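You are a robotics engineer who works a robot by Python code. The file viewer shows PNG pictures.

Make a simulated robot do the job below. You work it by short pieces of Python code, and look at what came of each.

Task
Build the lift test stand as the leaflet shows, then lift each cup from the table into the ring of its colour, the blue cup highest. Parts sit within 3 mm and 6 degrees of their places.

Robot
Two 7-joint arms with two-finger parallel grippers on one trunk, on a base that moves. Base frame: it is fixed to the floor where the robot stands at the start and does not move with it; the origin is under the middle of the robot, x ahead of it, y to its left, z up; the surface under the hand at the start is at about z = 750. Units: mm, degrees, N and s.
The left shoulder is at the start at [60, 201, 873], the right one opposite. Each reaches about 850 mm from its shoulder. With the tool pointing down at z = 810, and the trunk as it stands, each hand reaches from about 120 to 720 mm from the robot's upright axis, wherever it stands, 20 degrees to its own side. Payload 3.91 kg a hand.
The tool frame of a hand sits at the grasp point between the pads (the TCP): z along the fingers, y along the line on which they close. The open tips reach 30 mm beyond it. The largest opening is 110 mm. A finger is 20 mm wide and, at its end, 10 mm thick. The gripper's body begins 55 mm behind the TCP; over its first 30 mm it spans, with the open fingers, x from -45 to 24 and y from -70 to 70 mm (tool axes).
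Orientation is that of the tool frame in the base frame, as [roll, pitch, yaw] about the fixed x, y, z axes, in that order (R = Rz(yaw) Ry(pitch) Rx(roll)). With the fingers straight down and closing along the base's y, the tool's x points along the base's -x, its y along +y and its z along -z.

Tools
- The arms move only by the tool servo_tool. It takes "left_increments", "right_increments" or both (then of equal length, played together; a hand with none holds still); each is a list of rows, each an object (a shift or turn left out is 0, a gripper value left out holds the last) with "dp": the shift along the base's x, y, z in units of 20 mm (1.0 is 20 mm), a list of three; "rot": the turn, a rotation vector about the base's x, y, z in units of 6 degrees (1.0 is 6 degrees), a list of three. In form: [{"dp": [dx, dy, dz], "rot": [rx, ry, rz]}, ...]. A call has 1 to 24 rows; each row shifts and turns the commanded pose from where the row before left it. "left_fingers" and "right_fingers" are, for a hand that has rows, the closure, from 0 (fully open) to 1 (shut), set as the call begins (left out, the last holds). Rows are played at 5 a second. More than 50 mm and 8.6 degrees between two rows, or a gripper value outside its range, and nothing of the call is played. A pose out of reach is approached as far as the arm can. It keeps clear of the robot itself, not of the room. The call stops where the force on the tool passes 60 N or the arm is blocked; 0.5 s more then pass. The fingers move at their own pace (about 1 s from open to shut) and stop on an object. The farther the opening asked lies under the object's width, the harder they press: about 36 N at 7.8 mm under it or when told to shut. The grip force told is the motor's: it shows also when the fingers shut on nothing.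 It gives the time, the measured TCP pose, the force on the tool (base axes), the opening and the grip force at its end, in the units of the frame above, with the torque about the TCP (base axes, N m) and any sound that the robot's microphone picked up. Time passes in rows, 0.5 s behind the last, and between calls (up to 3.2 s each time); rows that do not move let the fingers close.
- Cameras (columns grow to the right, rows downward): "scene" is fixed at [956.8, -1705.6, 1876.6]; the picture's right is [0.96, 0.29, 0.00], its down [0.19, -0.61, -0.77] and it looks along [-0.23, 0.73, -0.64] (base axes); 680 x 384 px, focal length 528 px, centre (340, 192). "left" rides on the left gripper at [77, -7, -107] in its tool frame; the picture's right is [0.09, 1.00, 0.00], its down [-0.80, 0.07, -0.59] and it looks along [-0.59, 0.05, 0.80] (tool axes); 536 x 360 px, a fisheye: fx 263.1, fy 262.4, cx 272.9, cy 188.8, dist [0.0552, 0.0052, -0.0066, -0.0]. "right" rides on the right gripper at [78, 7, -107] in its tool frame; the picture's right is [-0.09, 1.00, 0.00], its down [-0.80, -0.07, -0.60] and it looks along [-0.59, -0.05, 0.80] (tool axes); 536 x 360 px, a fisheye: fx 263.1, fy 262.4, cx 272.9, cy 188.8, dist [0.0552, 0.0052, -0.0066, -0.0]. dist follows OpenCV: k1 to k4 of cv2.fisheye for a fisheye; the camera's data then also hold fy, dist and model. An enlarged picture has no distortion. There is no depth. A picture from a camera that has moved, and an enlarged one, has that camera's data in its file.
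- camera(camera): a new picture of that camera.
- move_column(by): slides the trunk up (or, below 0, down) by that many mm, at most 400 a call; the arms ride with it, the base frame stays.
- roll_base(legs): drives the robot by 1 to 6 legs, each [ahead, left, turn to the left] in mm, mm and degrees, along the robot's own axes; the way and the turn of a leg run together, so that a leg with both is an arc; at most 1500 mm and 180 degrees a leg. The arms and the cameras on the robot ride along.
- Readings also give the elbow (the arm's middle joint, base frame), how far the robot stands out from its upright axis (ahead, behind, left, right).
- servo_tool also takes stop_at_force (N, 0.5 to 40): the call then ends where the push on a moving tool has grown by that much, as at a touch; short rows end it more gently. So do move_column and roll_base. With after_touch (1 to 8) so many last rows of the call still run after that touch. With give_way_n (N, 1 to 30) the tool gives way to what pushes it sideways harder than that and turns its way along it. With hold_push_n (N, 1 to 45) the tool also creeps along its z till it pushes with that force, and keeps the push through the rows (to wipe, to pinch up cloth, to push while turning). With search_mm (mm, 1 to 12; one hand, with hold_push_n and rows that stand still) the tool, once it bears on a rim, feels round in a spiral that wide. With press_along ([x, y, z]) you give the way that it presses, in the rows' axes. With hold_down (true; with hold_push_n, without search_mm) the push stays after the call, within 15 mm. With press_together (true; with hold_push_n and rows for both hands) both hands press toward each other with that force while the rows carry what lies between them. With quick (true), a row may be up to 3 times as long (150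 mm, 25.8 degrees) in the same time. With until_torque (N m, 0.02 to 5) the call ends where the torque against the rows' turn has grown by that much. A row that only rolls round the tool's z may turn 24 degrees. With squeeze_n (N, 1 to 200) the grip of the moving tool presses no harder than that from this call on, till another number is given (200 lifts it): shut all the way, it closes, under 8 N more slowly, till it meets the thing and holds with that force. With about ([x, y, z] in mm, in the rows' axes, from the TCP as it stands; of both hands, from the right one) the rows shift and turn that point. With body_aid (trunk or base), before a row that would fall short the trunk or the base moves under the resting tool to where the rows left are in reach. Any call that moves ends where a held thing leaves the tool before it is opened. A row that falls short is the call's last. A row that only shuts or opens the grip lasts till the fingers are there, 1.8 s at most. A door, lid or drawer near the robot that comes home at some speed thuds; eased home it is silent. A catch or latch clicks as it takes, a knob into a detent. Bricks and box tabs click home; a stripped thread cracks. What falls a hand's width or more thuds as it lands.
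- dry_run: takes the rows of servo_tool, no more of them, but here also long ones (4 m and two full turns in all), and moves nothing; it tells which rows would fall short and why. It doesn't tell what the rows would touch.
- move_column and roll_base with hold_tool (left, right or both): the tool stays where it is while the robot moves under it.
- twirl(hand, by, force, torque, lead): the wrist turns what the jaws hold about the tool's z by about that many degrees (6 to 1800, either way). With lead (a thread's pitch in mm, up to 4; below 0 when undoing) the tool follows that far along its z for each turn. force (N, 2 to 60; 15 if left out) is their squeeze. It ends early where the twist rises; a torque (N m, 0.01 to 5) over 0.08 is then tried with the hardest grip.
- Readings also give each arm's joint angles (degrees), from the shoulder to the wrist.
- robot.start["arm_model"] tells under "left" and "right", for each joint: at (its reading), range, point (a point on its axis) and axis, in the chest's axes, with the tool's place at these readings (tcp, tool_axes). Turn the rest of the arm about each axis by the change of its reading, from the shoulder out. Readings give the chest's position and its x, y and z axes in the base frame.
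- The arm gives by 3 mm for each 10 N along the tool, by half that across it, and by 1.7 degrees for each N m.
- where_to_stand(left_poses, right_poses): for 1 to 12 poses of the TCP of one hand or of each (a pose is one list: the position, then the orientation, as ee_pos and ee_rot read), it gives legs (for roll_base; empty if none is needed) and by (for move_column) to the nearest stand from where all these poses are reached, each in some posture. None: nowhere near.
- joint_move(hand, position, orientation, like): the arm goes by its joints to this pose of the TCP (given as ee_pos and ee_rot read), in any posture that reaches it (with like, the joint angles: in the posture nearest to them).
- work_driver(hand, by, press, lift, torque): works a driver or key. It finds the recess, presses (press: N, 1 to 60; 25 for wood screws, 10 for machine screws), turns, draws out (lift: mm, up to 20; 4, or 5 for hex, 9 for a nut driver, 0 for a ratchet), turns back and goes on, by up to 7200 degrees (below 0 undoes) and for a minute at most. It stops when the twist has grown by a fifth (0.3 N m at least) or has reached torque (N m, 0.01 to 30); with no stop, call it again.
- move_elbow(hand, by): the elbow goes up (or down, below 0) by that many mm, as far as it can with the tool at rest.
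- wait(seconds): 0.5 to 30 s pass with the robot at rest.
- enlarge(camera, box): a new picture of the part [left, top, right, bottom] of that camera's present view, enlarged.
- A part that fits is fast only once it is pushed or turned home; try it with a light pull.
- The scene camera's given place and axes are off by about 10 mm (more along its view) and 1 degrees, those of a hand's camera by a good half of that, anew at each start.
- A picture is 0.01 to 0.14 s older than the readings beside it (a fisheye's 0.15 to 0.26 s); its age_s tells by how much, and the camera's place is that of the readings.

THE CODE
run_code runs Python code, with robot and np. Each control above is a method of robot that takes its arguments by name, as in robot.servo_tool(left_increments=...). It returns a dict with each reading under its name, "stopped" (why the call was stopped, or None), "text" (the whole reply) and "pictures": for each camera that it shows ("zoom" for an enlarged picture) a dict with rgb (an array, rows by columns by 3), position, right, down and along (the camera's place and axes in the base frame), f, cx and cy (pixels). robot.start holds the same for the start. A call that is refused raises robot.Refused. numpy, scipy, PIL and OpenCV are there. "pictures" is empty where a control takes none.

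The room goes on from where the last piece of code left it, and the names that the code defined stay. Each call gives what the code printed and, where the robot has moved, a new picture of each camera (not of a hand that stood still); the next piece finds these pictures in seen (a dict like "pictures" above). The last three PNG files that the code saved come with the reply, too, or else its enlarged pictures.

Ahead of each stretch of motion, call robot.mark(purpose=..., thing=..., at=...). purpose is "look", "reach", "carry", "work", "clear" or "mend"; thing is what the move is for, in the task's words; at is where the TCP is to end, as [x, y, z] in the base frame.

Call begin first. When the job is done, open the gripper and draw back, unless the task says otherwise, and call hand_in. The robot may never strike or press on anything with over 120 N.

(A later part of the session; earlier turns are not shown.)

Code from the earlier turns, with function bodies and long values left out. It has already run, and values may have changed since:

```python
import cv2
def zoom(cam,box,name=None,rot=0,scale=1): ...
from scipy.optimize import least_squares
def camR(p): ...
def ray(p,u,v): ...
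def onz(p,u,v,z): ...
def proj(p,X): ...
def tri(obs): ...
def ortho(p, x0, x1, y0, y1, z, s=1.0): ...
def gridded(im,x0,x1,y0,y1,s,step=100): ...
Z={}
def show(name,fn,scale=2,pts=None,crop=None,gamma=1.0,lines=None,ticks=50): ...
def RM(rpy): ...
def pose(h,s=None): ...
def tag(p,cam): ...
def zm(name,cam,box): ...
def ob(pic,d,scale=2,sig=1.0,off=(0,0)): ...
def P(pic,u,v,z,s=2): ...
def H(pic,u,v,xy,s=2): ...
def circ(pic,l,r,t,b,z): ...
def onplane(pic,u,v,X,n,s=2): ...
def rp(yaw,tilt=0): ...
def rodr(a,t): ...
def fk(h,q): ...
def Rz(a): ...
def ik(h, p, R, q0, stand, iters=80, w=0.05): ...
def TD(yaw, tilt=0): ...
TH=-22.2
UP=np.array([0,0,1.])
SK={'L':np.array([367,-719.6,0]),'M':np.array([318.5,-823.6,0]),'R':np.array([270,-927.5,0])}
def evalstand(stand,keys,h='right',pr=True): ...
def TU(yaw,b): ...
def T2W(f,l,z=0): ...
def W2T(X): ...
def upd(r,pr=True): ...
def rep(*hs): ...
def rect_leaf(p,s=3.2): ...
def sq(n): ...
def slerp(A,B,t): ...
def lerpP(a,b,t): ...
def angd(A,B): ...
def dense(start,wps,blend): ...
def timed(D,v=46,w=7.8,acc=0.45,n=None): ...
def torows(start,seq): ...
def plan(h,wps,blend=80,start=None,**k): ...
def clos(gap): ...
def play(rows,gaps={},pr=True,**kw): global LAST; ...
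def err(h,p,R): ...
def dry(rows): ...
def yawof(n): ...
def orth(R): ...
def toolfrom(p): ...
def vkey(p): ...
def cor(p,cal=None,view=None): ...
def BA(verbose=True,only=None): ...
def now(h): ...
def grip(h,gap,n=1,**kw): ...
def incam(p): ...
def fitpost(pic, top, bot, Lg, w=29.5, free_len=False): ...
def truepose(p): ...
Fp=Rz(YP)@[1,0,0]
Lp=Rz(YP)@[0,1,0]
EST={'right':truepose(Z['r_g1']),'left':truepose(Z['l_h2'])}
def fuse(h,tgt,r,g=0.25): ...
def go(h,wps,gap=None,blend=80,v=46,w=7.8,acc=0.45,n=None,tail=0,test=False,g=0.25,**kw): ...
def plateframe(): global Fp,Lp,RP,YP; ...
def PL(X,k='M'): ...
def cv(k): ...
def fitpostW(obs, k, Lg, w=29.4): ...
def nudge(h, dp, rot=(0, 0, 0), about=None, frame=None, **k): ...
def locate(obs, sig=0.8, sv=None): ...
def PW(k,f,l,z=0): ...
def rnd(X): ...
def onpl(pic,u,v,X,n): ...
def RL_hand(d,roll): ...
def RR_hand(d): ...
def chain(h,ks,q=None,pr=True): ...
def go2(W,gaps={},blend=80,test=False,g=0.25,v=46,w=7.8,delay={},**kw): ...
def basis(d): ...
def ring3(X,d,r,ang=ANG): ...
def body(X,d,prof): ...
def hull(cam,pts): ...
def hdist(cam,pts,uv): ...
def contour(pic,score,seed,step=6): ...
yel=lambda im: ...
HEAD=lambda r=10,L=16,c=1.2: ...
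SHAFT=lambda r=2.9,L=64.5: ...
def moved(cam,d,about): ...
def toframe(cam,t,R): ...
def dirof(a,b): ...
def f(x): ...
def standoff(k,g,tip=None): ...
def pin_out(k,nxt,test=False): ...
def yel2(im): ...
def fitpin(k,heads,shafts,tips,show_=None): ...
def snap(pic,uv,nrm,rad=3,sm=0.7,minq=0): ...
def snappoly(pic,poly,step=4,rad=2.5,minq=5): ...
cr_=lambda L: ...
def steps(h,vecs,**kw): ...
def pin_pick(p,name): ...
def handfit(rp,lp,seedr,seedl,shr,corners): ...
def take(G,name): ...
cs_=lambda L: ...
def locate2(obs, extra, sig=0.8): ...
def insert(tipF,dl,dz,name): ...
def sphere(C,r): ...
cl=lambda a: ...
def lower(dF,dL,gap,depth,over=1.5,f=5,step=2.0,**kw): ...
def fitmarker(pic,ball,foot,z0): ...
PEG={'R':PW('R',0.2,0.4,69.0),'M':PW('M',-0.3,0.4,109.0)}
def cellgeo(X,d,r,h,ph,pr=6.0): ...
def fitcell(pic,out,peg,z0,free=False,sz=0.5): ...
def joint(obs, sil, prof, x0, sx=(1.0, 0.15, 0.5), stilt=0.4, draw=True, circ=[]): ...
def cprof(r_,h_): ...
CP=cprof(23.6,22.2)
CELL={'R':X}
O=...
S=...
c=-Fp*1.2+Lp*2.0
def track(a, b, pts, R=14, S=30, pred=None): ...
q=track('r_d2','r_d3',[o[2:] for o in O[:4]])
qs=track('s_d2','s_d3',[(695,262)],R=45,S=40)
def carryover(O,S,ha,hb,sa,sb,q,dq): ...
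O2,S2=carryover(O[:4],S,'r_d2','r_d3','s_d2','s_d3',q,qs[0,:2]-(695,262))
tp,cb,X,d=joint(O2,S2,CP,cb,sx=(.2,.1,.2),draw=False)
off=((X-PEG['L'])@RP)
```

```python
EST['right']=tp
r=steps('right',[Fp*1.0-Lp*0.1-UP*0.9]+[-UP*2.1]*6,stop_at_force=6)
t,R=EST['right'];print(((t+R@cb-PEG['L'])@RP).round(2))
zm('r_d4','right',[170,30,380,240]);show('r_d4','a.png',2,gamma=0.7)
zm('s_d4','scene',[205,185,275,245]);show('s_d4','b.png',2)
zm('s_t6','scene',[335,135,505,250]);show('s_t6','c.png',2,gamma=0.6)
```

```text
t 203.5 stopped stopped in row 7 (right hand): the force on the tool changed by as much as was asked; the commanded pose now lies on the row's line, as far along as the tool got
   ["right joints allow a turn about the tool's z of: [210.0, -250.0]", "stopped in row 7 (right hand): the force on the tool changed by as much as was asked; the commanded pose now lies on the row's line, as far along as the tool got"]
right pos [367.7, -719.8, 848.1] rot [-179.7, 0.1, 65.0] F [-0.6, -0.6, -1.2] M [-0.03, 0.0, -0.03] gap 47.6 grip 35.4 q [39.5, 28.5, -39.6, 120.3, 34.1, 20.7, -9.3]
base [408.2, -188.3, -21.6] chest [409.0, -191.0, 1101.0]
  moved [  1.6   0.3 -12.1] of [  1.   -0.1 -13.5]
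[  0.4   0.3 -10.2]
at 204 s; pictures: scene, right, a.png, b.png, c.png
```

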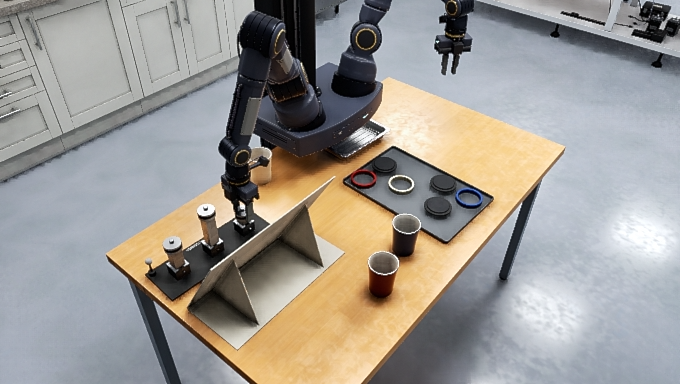

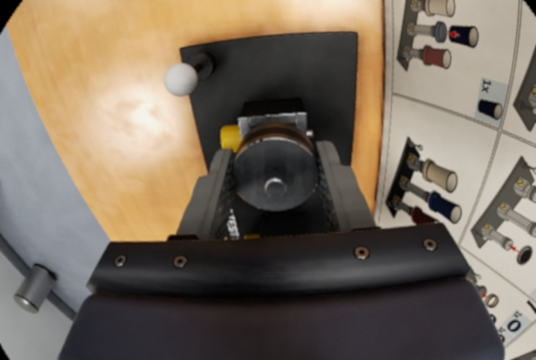

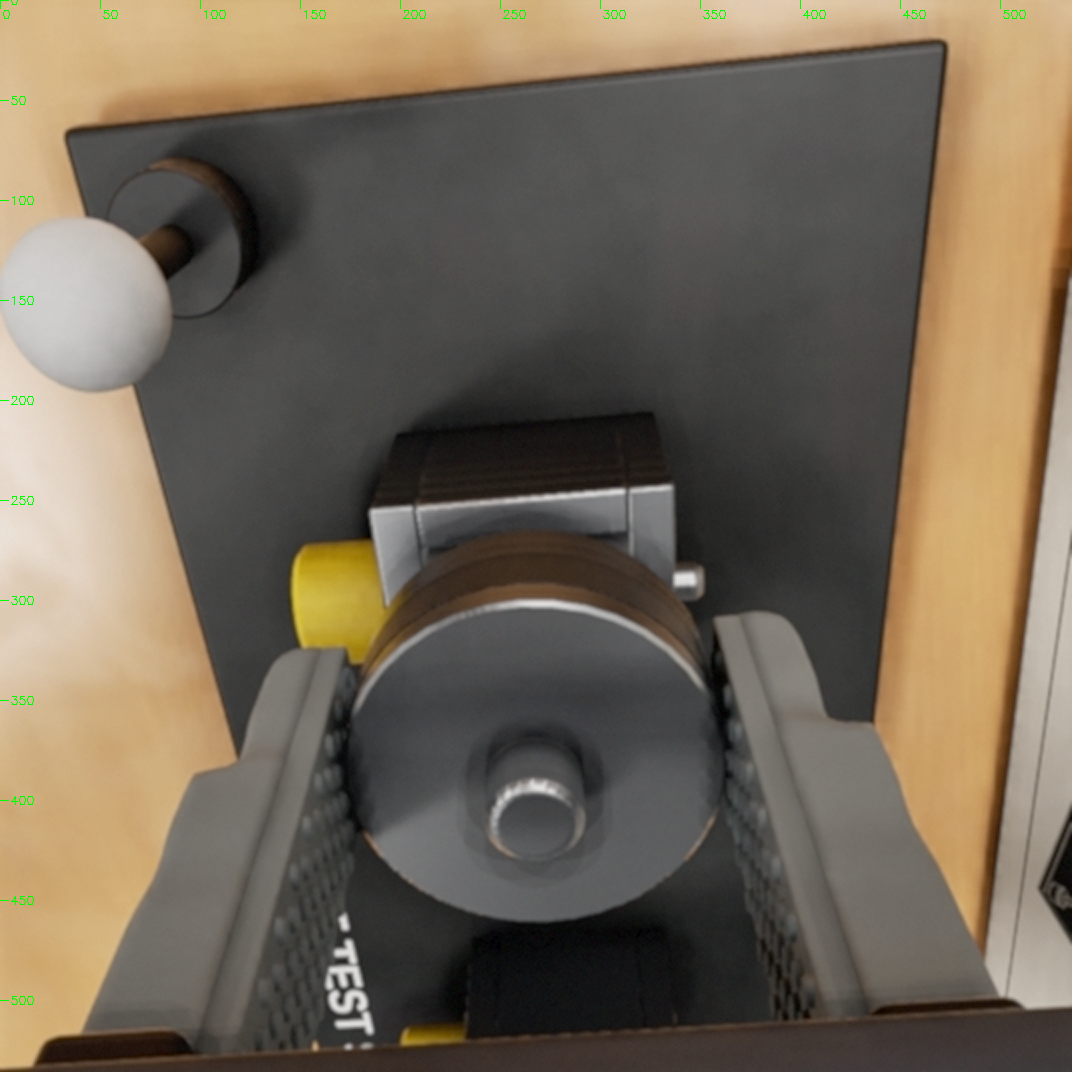

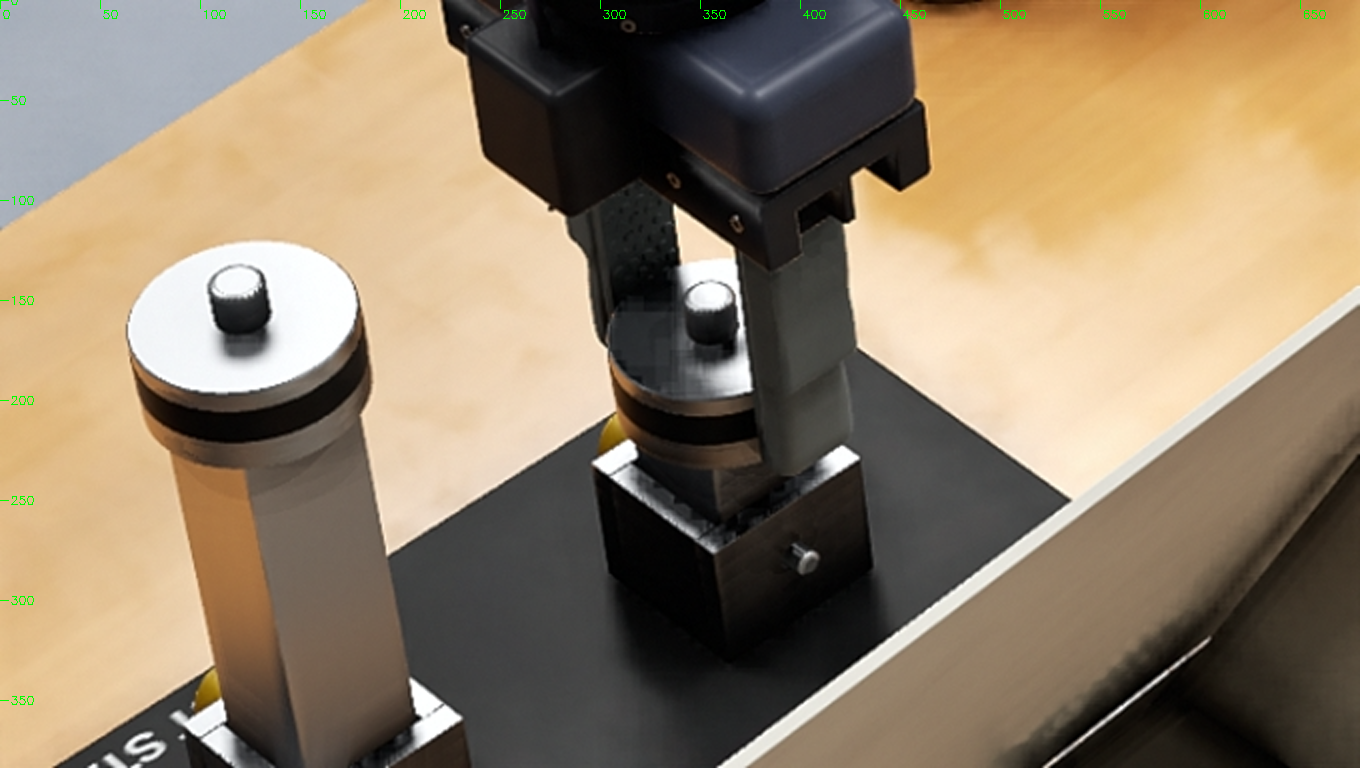

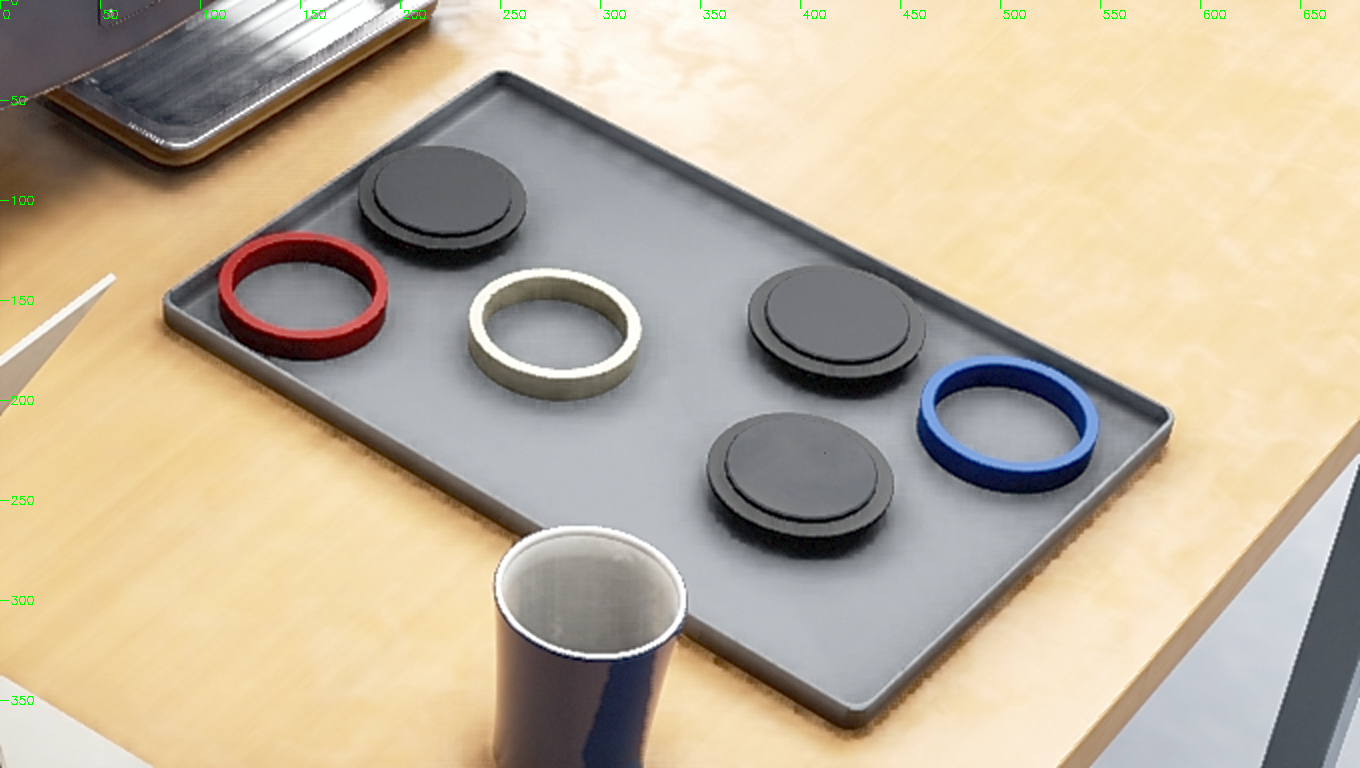

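```python
zm('s_pB','scene',[415,168,490,220]);show('s_pB','a.png',2,gamma=0.45)
zm('s_pA','scene',[345,152,420,198]);show('s_pA','b.png',2,gamma=0.45)
O=[('r_d4',PW('L',-22,22),369,509),('r_d4',PW('L',22,22),673,484),('r_d4','pfl',67,134),('r_d4','pbl',945,46)]
qs=track('s_d2','s_d4',[(695,262)],R=35,S=30,pred=[(710,311)]);print(qs)
S2=[('r_d4',i,pts) if p=='r_d2' else ('s_d4',i,np.array(pts)+qs[0,:2]-(695,262)) for p,i,pts in S]
tp,cb,X,d=joint(O,S2,CP,cb,sx=(.2,.1,.2),draw=False);off=((X-PEG['L'])@RP);print(off.round(2),(np.degrees(d@RP)).round(2));CELL['L']=X;EST['right']=tp
```

```text
[[710.  310.5   1. ]]
view [0.51, -0.12, 0.39, 0.13, -0.13, 0.04] in tool [-1.23, 0.01, 32.92, 0.22, 0.12] 
res [0.6, -0.5, 0.4, 0.0, -0.6, 0.1, 0.8, -1.4, 1.9, 1.8, -0.9, 0.5, 0.0, -0.1, -1.1, -1.0, -0.7, 2.1, 2.1, 0.4, 0.9, 1.1, 0.9, -1.2, 0.5, -0.6, -0.1, 0.6, -0.2, 0.5, 1.1, -1.1, 0.4, -0.5, -0.0, 0.6, 0.6, 0.4]
[ 0.1  0.7 -9.5] [ 0.5 -0.1 57.3]
at 204 s; pictures: a.png, b.png
```

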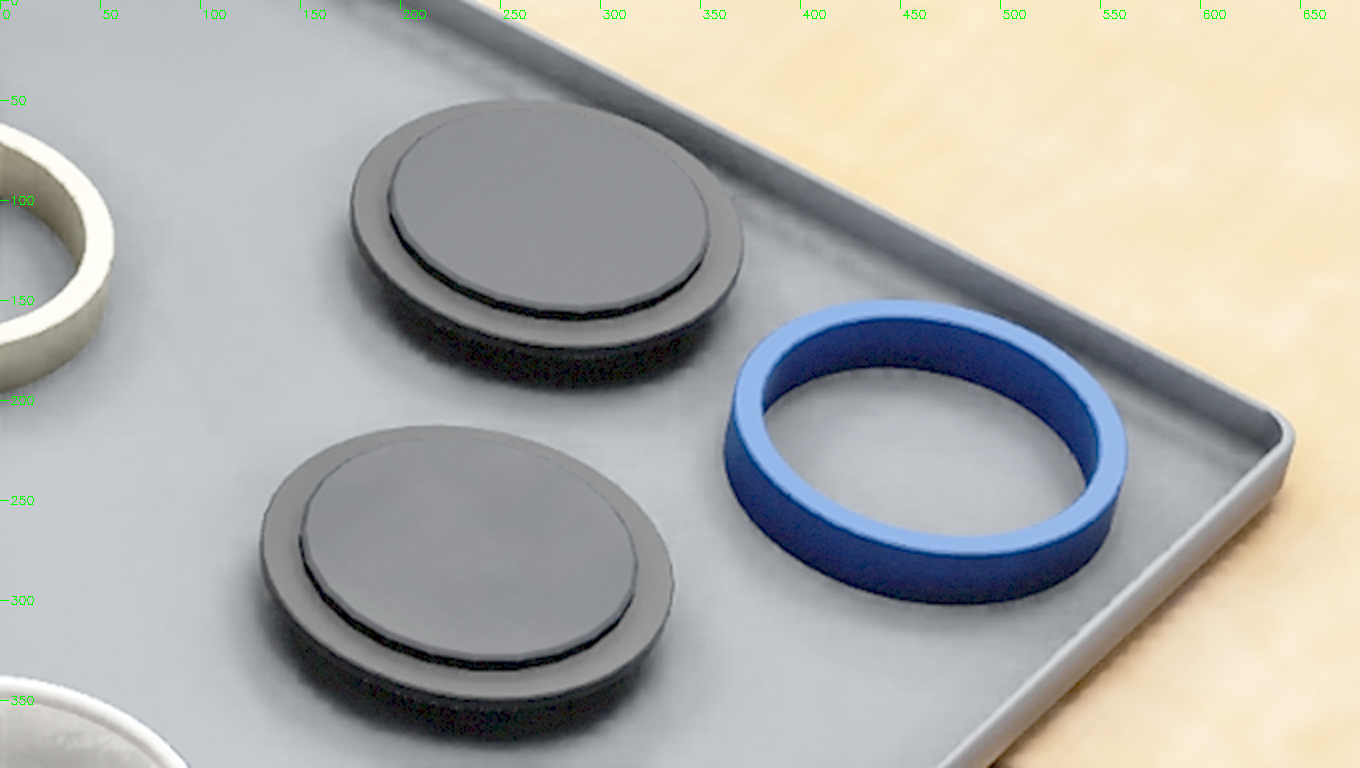

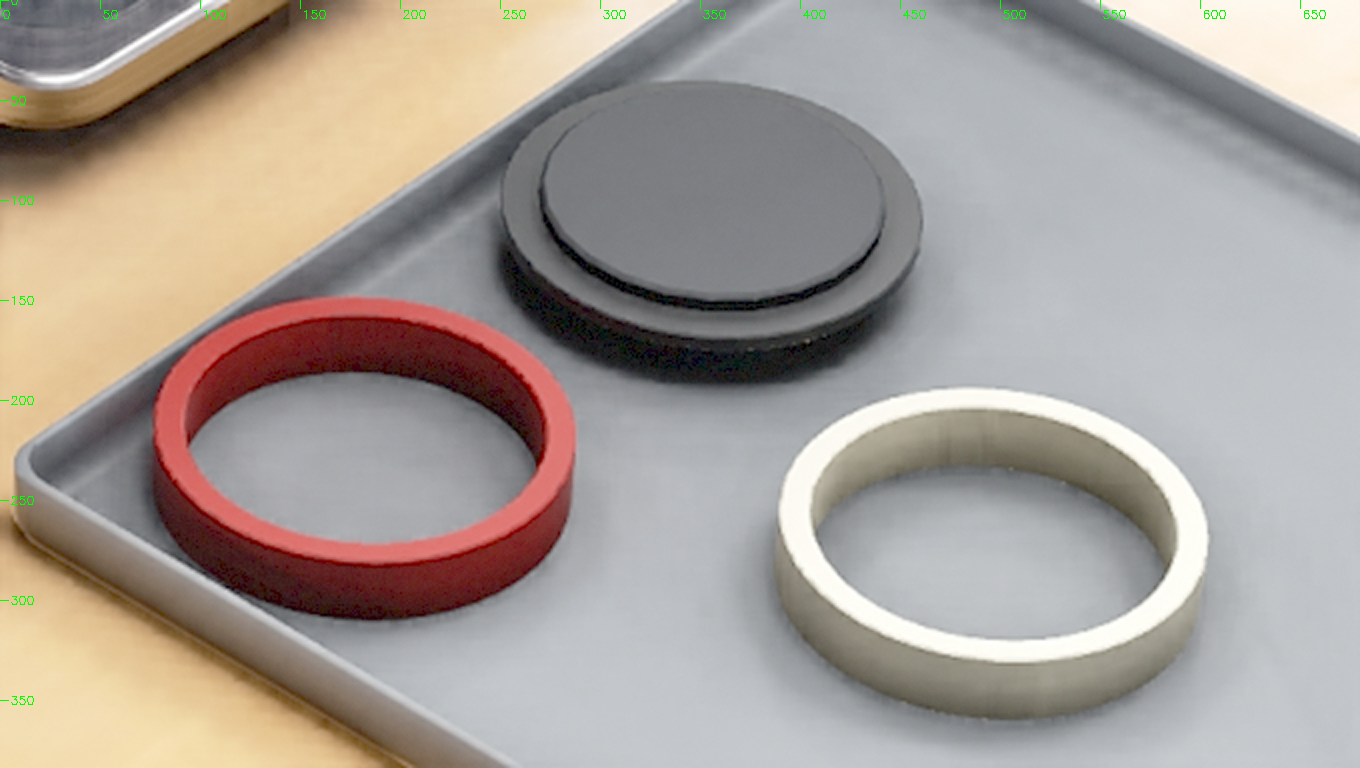

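```python
PF={'C':{'s_pB':([(352,208),(530,99),(744,240),(570,349),(420,298),(690,318)],[(391,200),(709,226),(565,312),(530,106)]),
 'r_pC':([(630,244),(864,440),(400,287),(170,433),(600,786)],[(586,336),(806,490),(131,690)]),'r_pB':([(425,313),(212,60),(660,205)],[(480,192)])},
 'B':{'s_pB':([(261,543),(440,425),(675,583),(495,700),(340,648),(620,667)],[(304,541),(637,568),(490,661),(440,433)]),
 'r_pB':([(560,581),(679,700),(335,1037),(216,920)],[(545,641),(645,735),(360,1014),(258,915)])},
 'A':{'s_pA':([(501,205),(700,80),(923,222),(730,339),(580,299),(860,305)],[(543,192),(884,205),(725,301),(700,86)]),
 'r_pA':([(420,258),(167,445),(700,341),(680,836),(400,750)],[(450,346),(229,485),(868,660),(680,817)])}}
x0=np.array([691,-286,902,-441,901,-322,771,44,774,35.5])
def fp(x):
    o=[]
    for i,k in enumerate('ABC'):
        for p,(a,b) in PF[k].items():
            c=cv(p);o+=[hdist(c,ring3(np.r_[x[2*i:2*i+2],x[6]],UP,x[7]),np.array(a)/2),hdist(c,ring3(np.r_[x[2*i:2*i+2],x[8]],UP,x[9]),np.array(b)/2)]
    return np.concatenate(o)
s=least_squares(fp,x0,loss='soft_l1');print(s.x.round(2));print(s.fun.round(1))
PLT={k:np.r_[s.x[2*i:2*i+2],s.x[6]] for i,k in enumerate('ABC')};print({k:W2T(v).round(1) for k,v in PLT.items()})
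xp=s.x
def ov(p,fn):
    c=cv(p);L=[]
    for k in 'ABC':
        if p in PF[k]: L+=[cl(proj(c,ring3(PLT[k],UP,xp[7]))),cl(proj(c,ring3(np.r_[PLT[k][:2],xp[8]],UP,xp[9]))),cl(proj(c,ring3(PLT[k]-UP*4,UP,xp[7])))]
    show(p,fn,2,gamma=0.4,lines=L)
ov('s_pA','a.png');ov('r_pB','b.png');show('r_rR','c.png',2,gamma=0.6)
```

```text
[ 690.9 -284.7  901.9 -440.6  901.2 -320.9  768.3   43.9  771.9   35.7]
[-0.3  1.   0.1 -0.4 -2.4 -2.3 -1.2 -0.5 -0.1  2.6 -0.1 -0.2 -1.8 -0.3 -0.3 -0.1 -1.8 -0.6  0.3 -2.7  0.7  3.5 -0.3 -5.  -0.  -3.8  2.5 -0.3  2.7 -2.1 -3.8
 -1.  -0.1 -1.1 -3.2 -1.6  0.9 -1.8  1.1  1.9  0.3 -3.3 -1.6 -2.1  1.3 -0.   2.3  1.  -0.8  1.   1.8  1.2  1.2  0.7 -0.4  1.3  2.4  0.8  6.3]
{'A': array([747.3,  -2.5, 768.3]), 'B': array([1001.5,  -67.2,  768.3]), 'C': array([955.6,  43.4, 768.3])}
at 204 s; pictures: a.png, b.png, c.png
```

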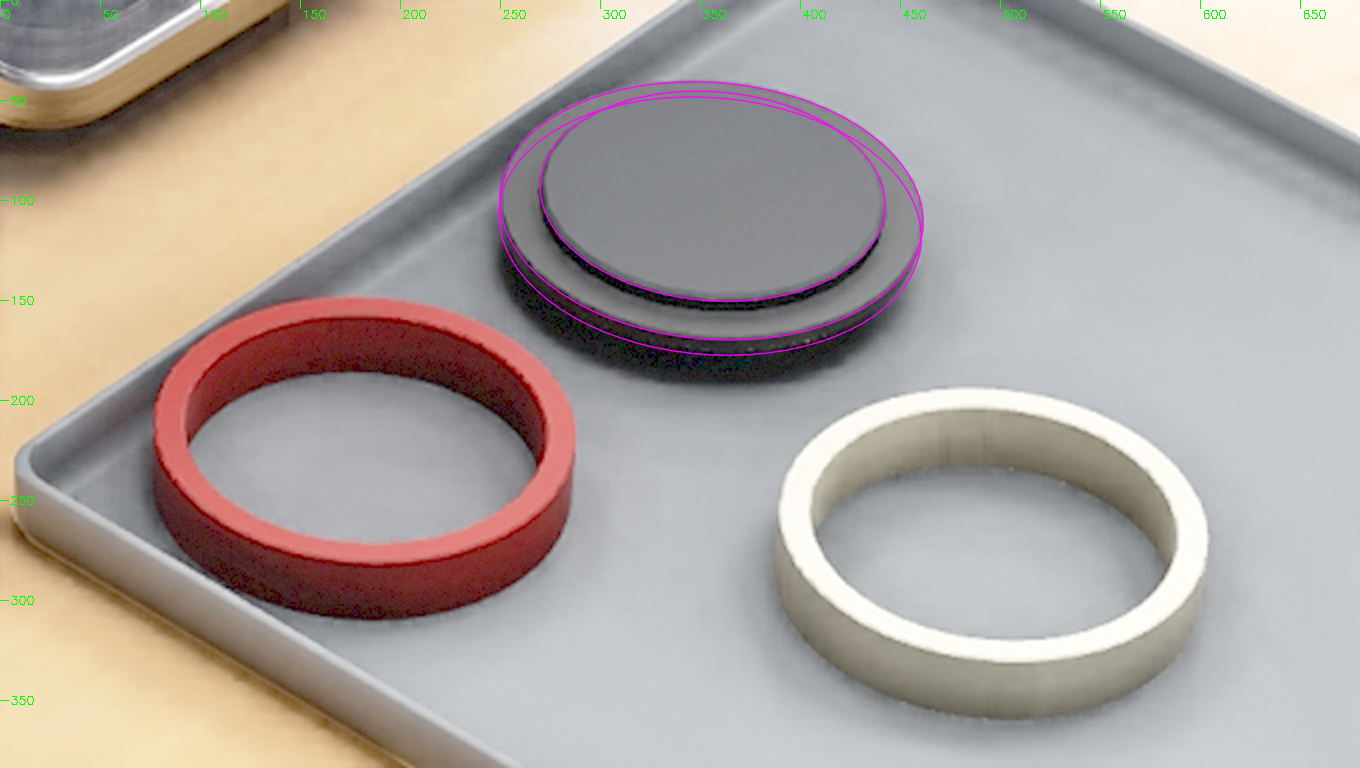

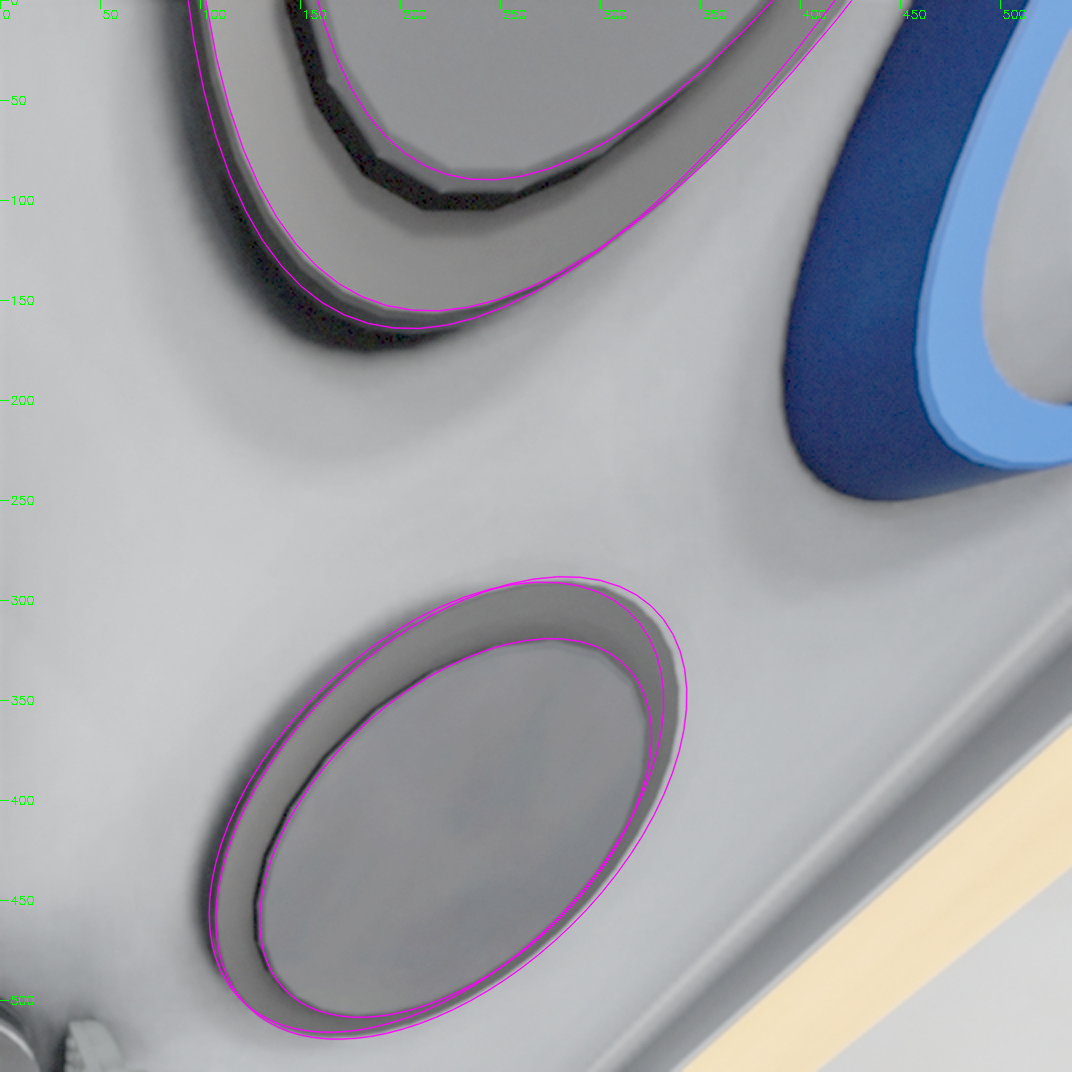

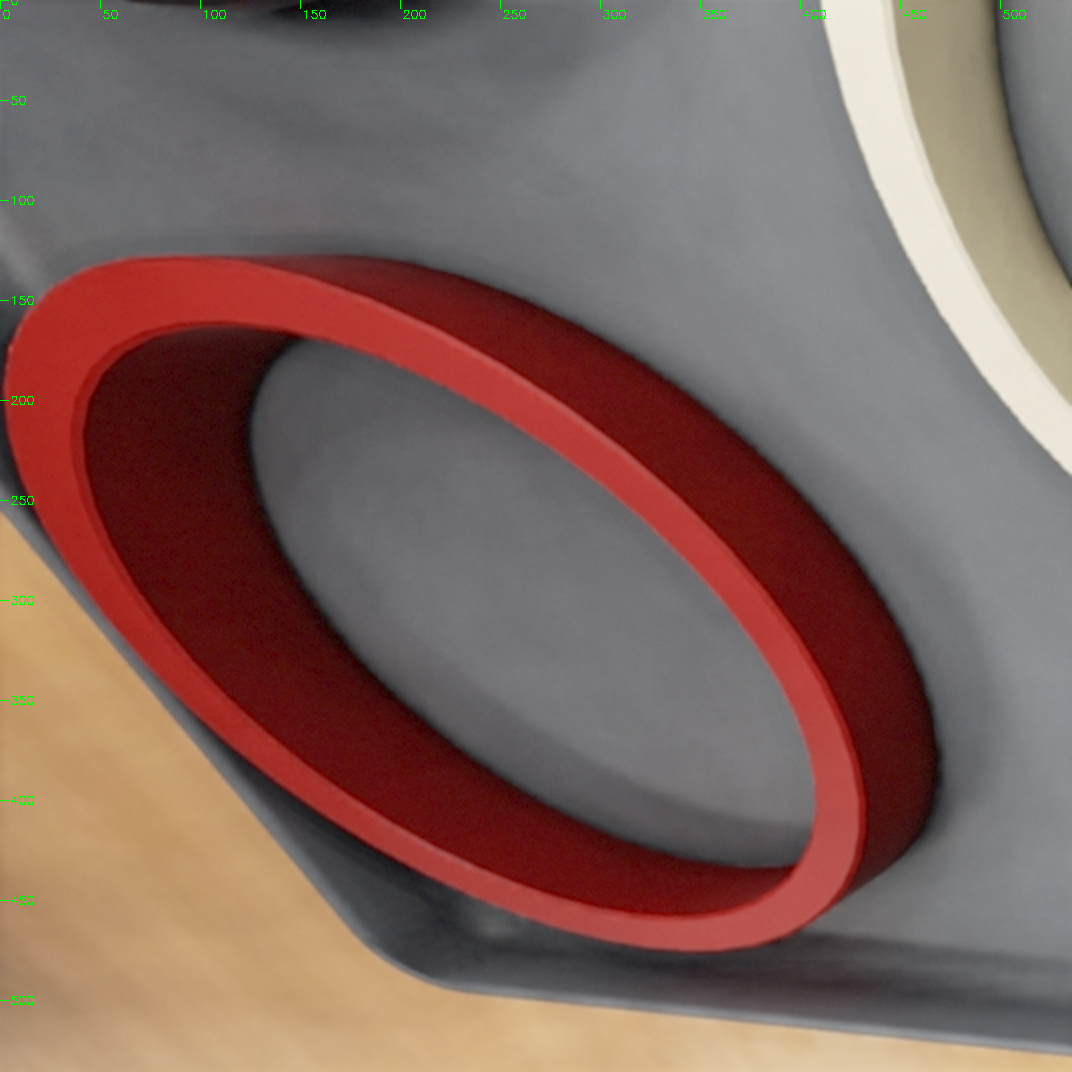

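```python
t,R=EST['right'];RPB=TD(TH-80)
gP=np.array([*PLT['B'][:2],787.0])
w=[(t+UP*85,R,50),(T2W(735,-310,940),TD(TH-85),120),(gP+UP*115,RPB,75),(gP,RPB)]
chain('right',[(str(i),q[0],q[1]) for i,q in enumerate(w)])
rows,seq=plan('right',w,80,start=EST['right'],v=46,w=7.8,acc=0.45,n=None)
print([W2T(s_[0]).round().tolist() for s_ in seq])
go('right',w,test=True)
```

```text
right 0      err   0.0 margin  32 [ 18.  15. -59. 120.  13.  34.   9.] elbow [ 595. -357. 1399.] wrist [ 613. -528. 1139.]
   right 1      err   0.0 margin  16 [-38.  21. -63. 136.   0.  27.  63.] elbow [ 605. -258. 1424.] wrist [ 735. -310. 1145.]
   right 2      err   0.0 margin  52 [-38.  66. -39.  75.  21.  53.  84.] elbow [ 753.  -86. 1295.] wrist [1002.  -67. 1107.]
   right 3      err   0.0 margin  40 [-31.  78. -34.  72.  22.  42.  84.] elbow [ 793.  -81. 1224.] wrist [1002.  -67.  992.]
[[612.0, -527.0, 859.0], [612.0, -527.0, 890.0], [622.0, -509.0, 928.0], [644.0, -471.0, 936.0], [667.0, -431.0, 937.0], [690.0, -391.0, 938.0], [715.0, -353.0, 937.0], [742.0, -316.0, 936.0], [772.0, -282.0, 934.0], [803.0, -249.0, 930.0], [836.0, -218.0, 926.0], [870.0, -187.0, 921.0], [904.0, -156.0, 916.0], [937.0, -126.0, 911.0], [970.0, -96.0, 902.0], [995.0, -73.0, 872.0], [1001.0, -67.0, 828.0], [1001.0, -67.0, 797.0], [1001.0, -67.0, 787.0]]
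19 rows: every row is in reach
at 204 s; pictures: scene
```

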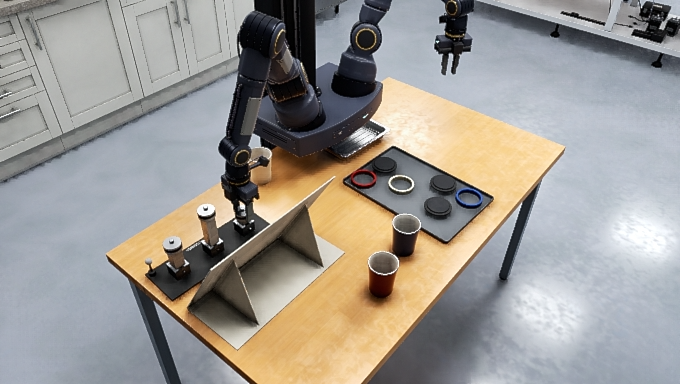

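```python
robot.mark(purpose='clear',thing='load cell',at=(t+UP*85).round(1).tolist())
grip('right',62)
robot.mark(purpose='reach',thing='platter',at=gP.round(1).tolist())
r=go('right',w,gap=103)
zm('r_e1','right',[150,40,400,260]);show('r_e1','a.png',2,gamma=0.5)
zm('s_e1','scene',[405,175,480,230]);show('s_e1','b.png',2,gamma=0.5)
zm('s_e0','scene',[160,190,260,270]);show('s_e0','c.png',2)
```

```text
t 204.1 stopped None
   ["right joints allow a turn about the tool's z of: [210.0, -250.0]"]
right pos [368.6, -719.1, 848.6] rot [-179.6, 0.0, 65.0] F [0.4, 0.6, -0.3] M [-0.01, 0.01, 0.0] gap 62.1 grip 0.1 q [39.2, 28.5, -39.8, 120.3, 34.0, 20.8, -9.1]
base [408.3, -188.3, -21.6] chest [409.1, -190.9, 1101.0]
t 208.9 stopped None
   ["right joints allow a turn about the tool's z of: [110.0, -300.0]"]
right pos [902.7, -440.0, 786.8] rot [179.8, 0.2, 77.4] F [0.8, 0.0, -0.1] M [0.0, 0.0, -0.02] gap 102.7 grip 0.0 q [-32.6, 78.9, -36.0, 72.7, 25.0, 41.9, 82.7]
base [408.3, -188.3, -21.6] chest [409.8, -189.9, 1100.3]
  err [ 0.8  0.6 -0.2] [-0.24, -0.15, -0.4]
at 209 s; pictures: scene, right, a.png, b.png, c.png
```

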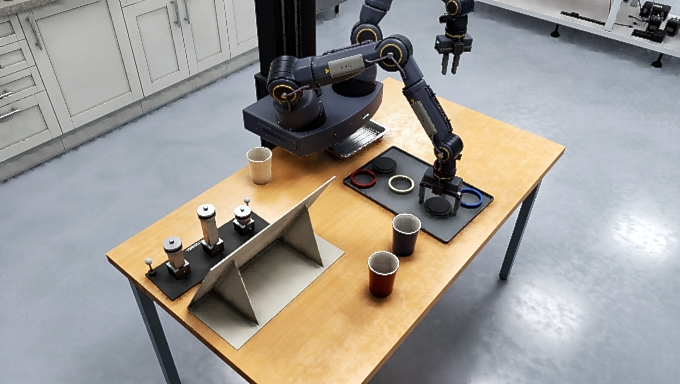

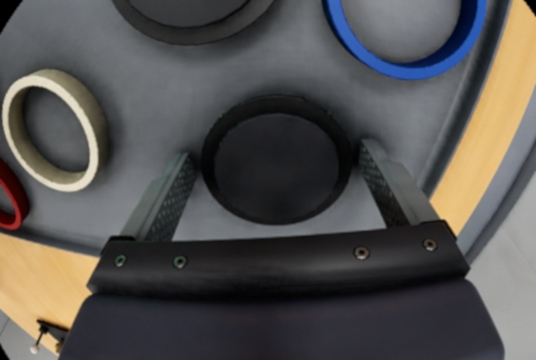

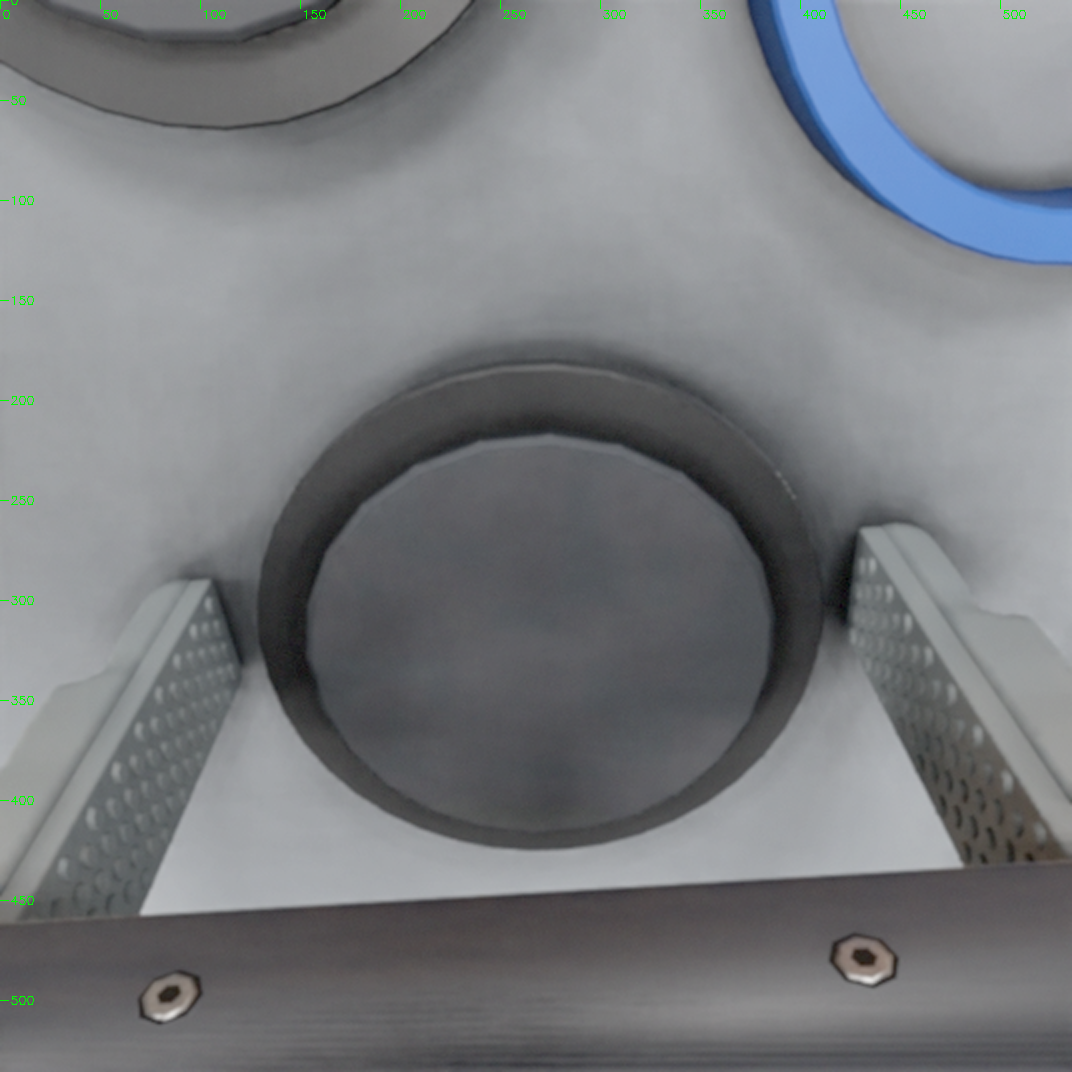

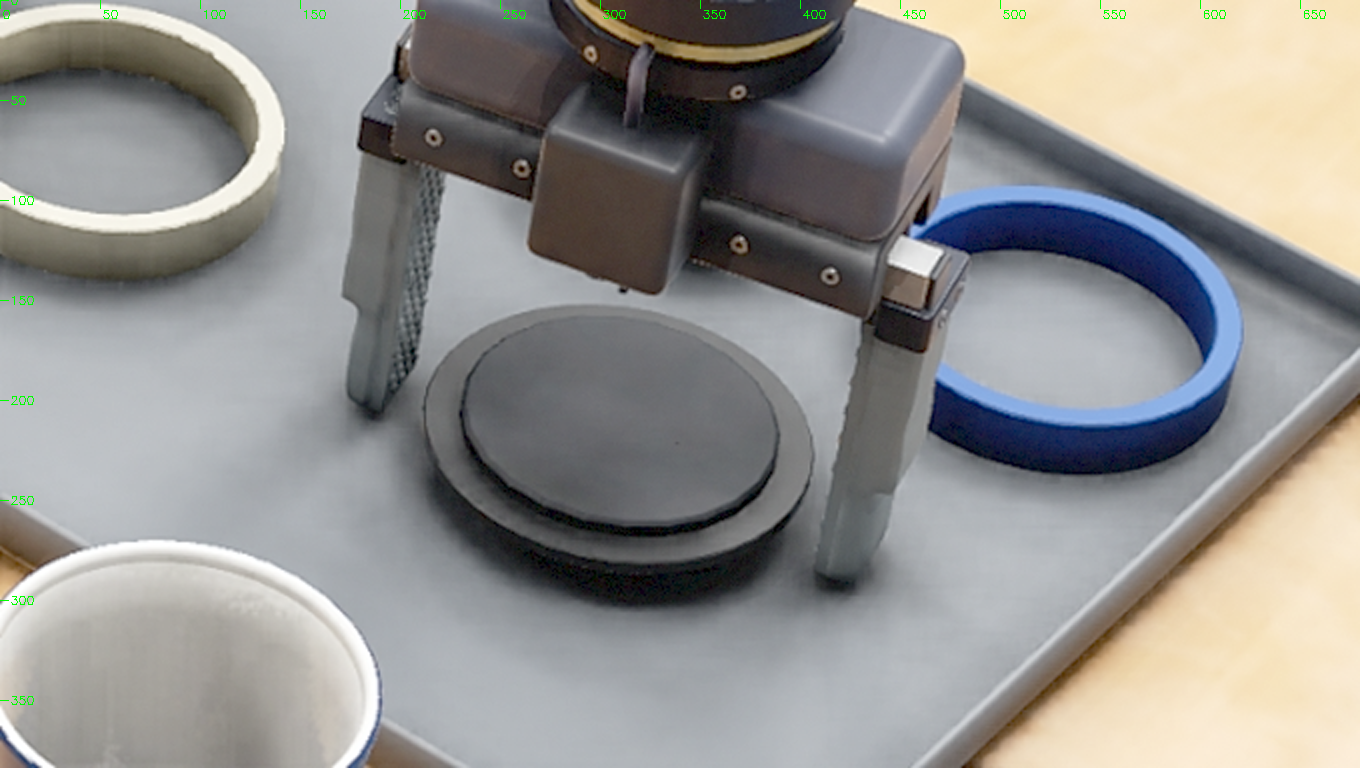

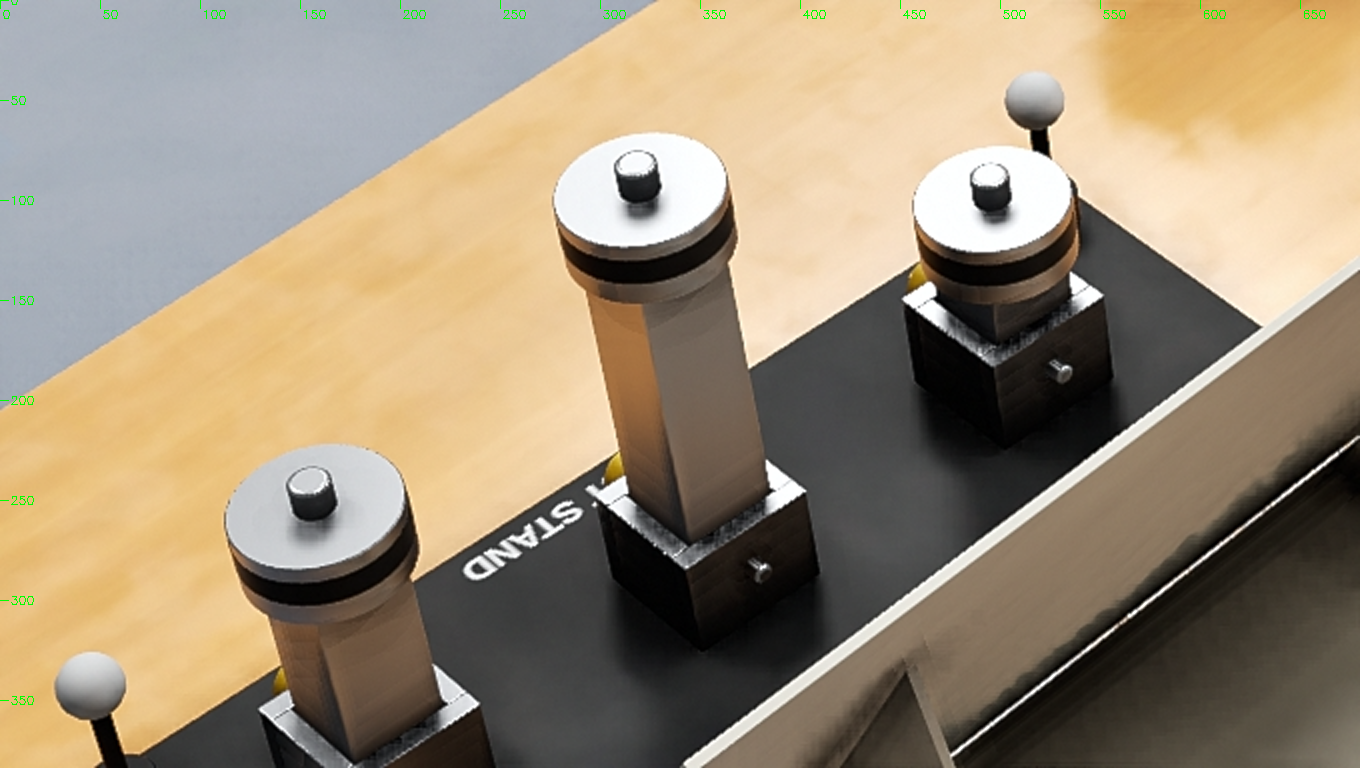

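```python
CPEG={}
for k,(u,v),z in (('R',(310,481),91.2),('M',(636,165),131.2),('L',(990,177),51.2)):
    X=onz(cv('s_e0'),u/2,v/2,SK[k][2]+z);print(k,PL(X,k));CPEG[k]=X
zm('r_rB','right',[305,0,505,100]);zm('r_rC2','right',[0,55,125,200])
grip('right',0)
zm('r_e2','right',[180,70,370,240]);show('r_e2','a.png',2,gamma=0.5)
```

```text
R [ 0.6  0.1 91.2]
M [  0.7  -0.1 131.2]
L [ 1.6  0.1 51.2]
t 210.2 stopped None
   ["right joints allow a turn about the tool's z of: [110.0, -300.0]"]
right pos [901.5, -438.8, 787.7] rot [179.9, 0.3, 77.4] F [-0.4, -0.6, 2.7] M [0.01, -0.01, 0.05] gap 86.1 grip 36.7 q [-32.6, 79.0, -36.1, 72.5, 24.9, 42.3, 82.9]
base [408.2, -188.3, -21.6] chest [409.6, -189.9, 1100.3]
at 210 s; pictures: scene, right, a.png
```

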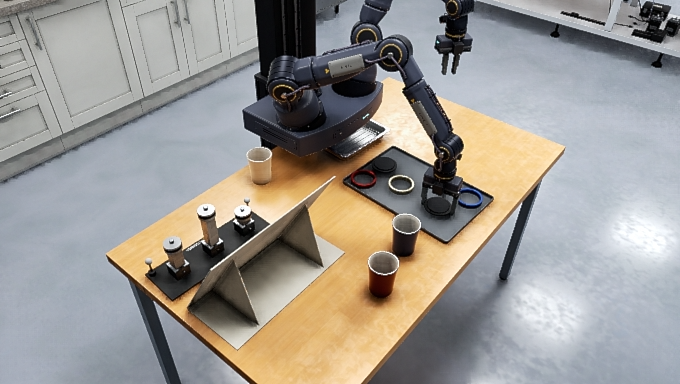

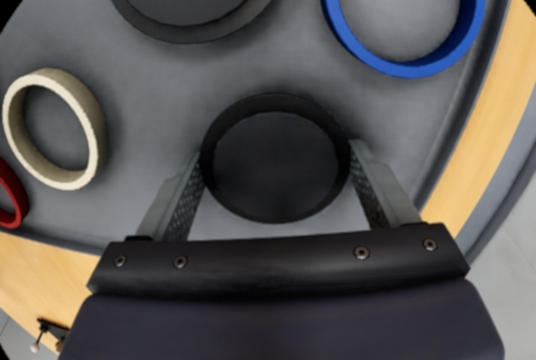

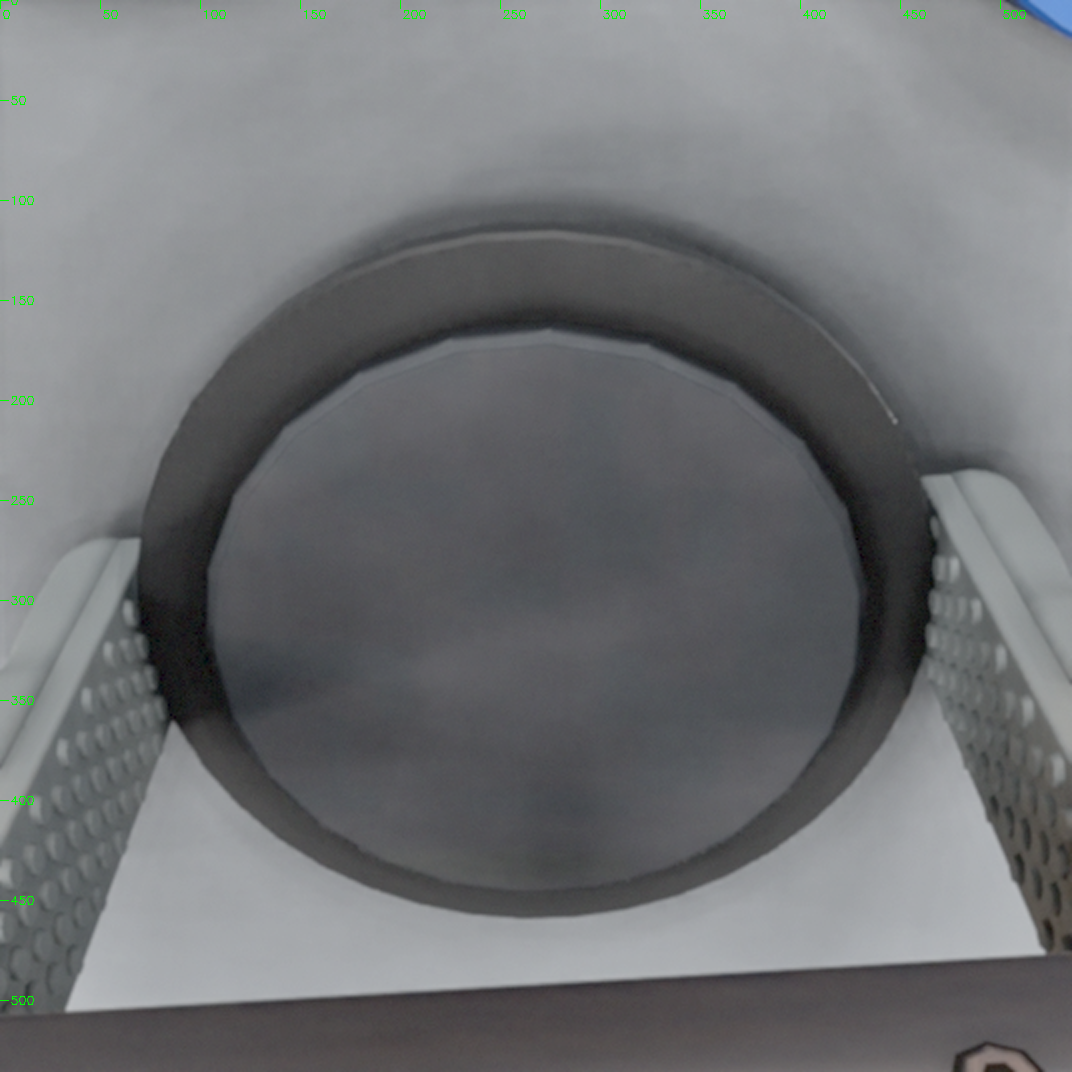

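```python
def fitcirc(pic,sets,x0,sig,draw='a.png'):
    # sets: [(height above bottom, radius, pts)]; x: bottom centre in tool, tilt, then radii
    ci=incam(Z[pic]);n=len(sets)
    def geo(x):
        d=np.array([np.sin(np.radians(x[3])),0,-np.cos(np.radians(x[3]))]);return [ring3(x[:3]+d*s[0],d,x[4+i]) for i,s in enumerate(sets)]
    xx=np.r_[x0,0,[s[1] for s in sets]]
    def f(x): return np.concatenate([hdist(ci,g,np.array(s[2],float)/2)/.7 for g,s in zip(geo(x),sets)]+[(x-xx)/sig])
    s=least_squares(f,xx);print('in tool',s.x.round(2).tolist(),s.fun.round(1).tolist())
    if draw: show(pic,draw,2,gamma=0.5,lines=[cl(proj(ci,g)) for g in geo(s.x)])
    return s.x
x=fitcirc('r_e2',[(15,43.7,[(545,230),(535,918),(139,580),(936,560),(285,300),(800,305),(250,812),(830,800)]),(18.2,35.9,[(550,328),(535,890),(208,595),(864,590),(355,376),(737,383)])],[0,0,33.9],[5,.5,.5,.5,.4,.4])
```

```text
in tool [0.09, 0.11, 33.86, 0.11, 43.88, 35.62] [-2.6, 1.0, -1.4, -0.4, 2.5, 3.2, -0.3, -2.9, -0.7, 2.3, 0.4, -0.6, -1.3, 0.7, 0.0, 0.2, -0.1, 0.2, 0.4, -0.7]
at 210 s; pictures: a.png
```

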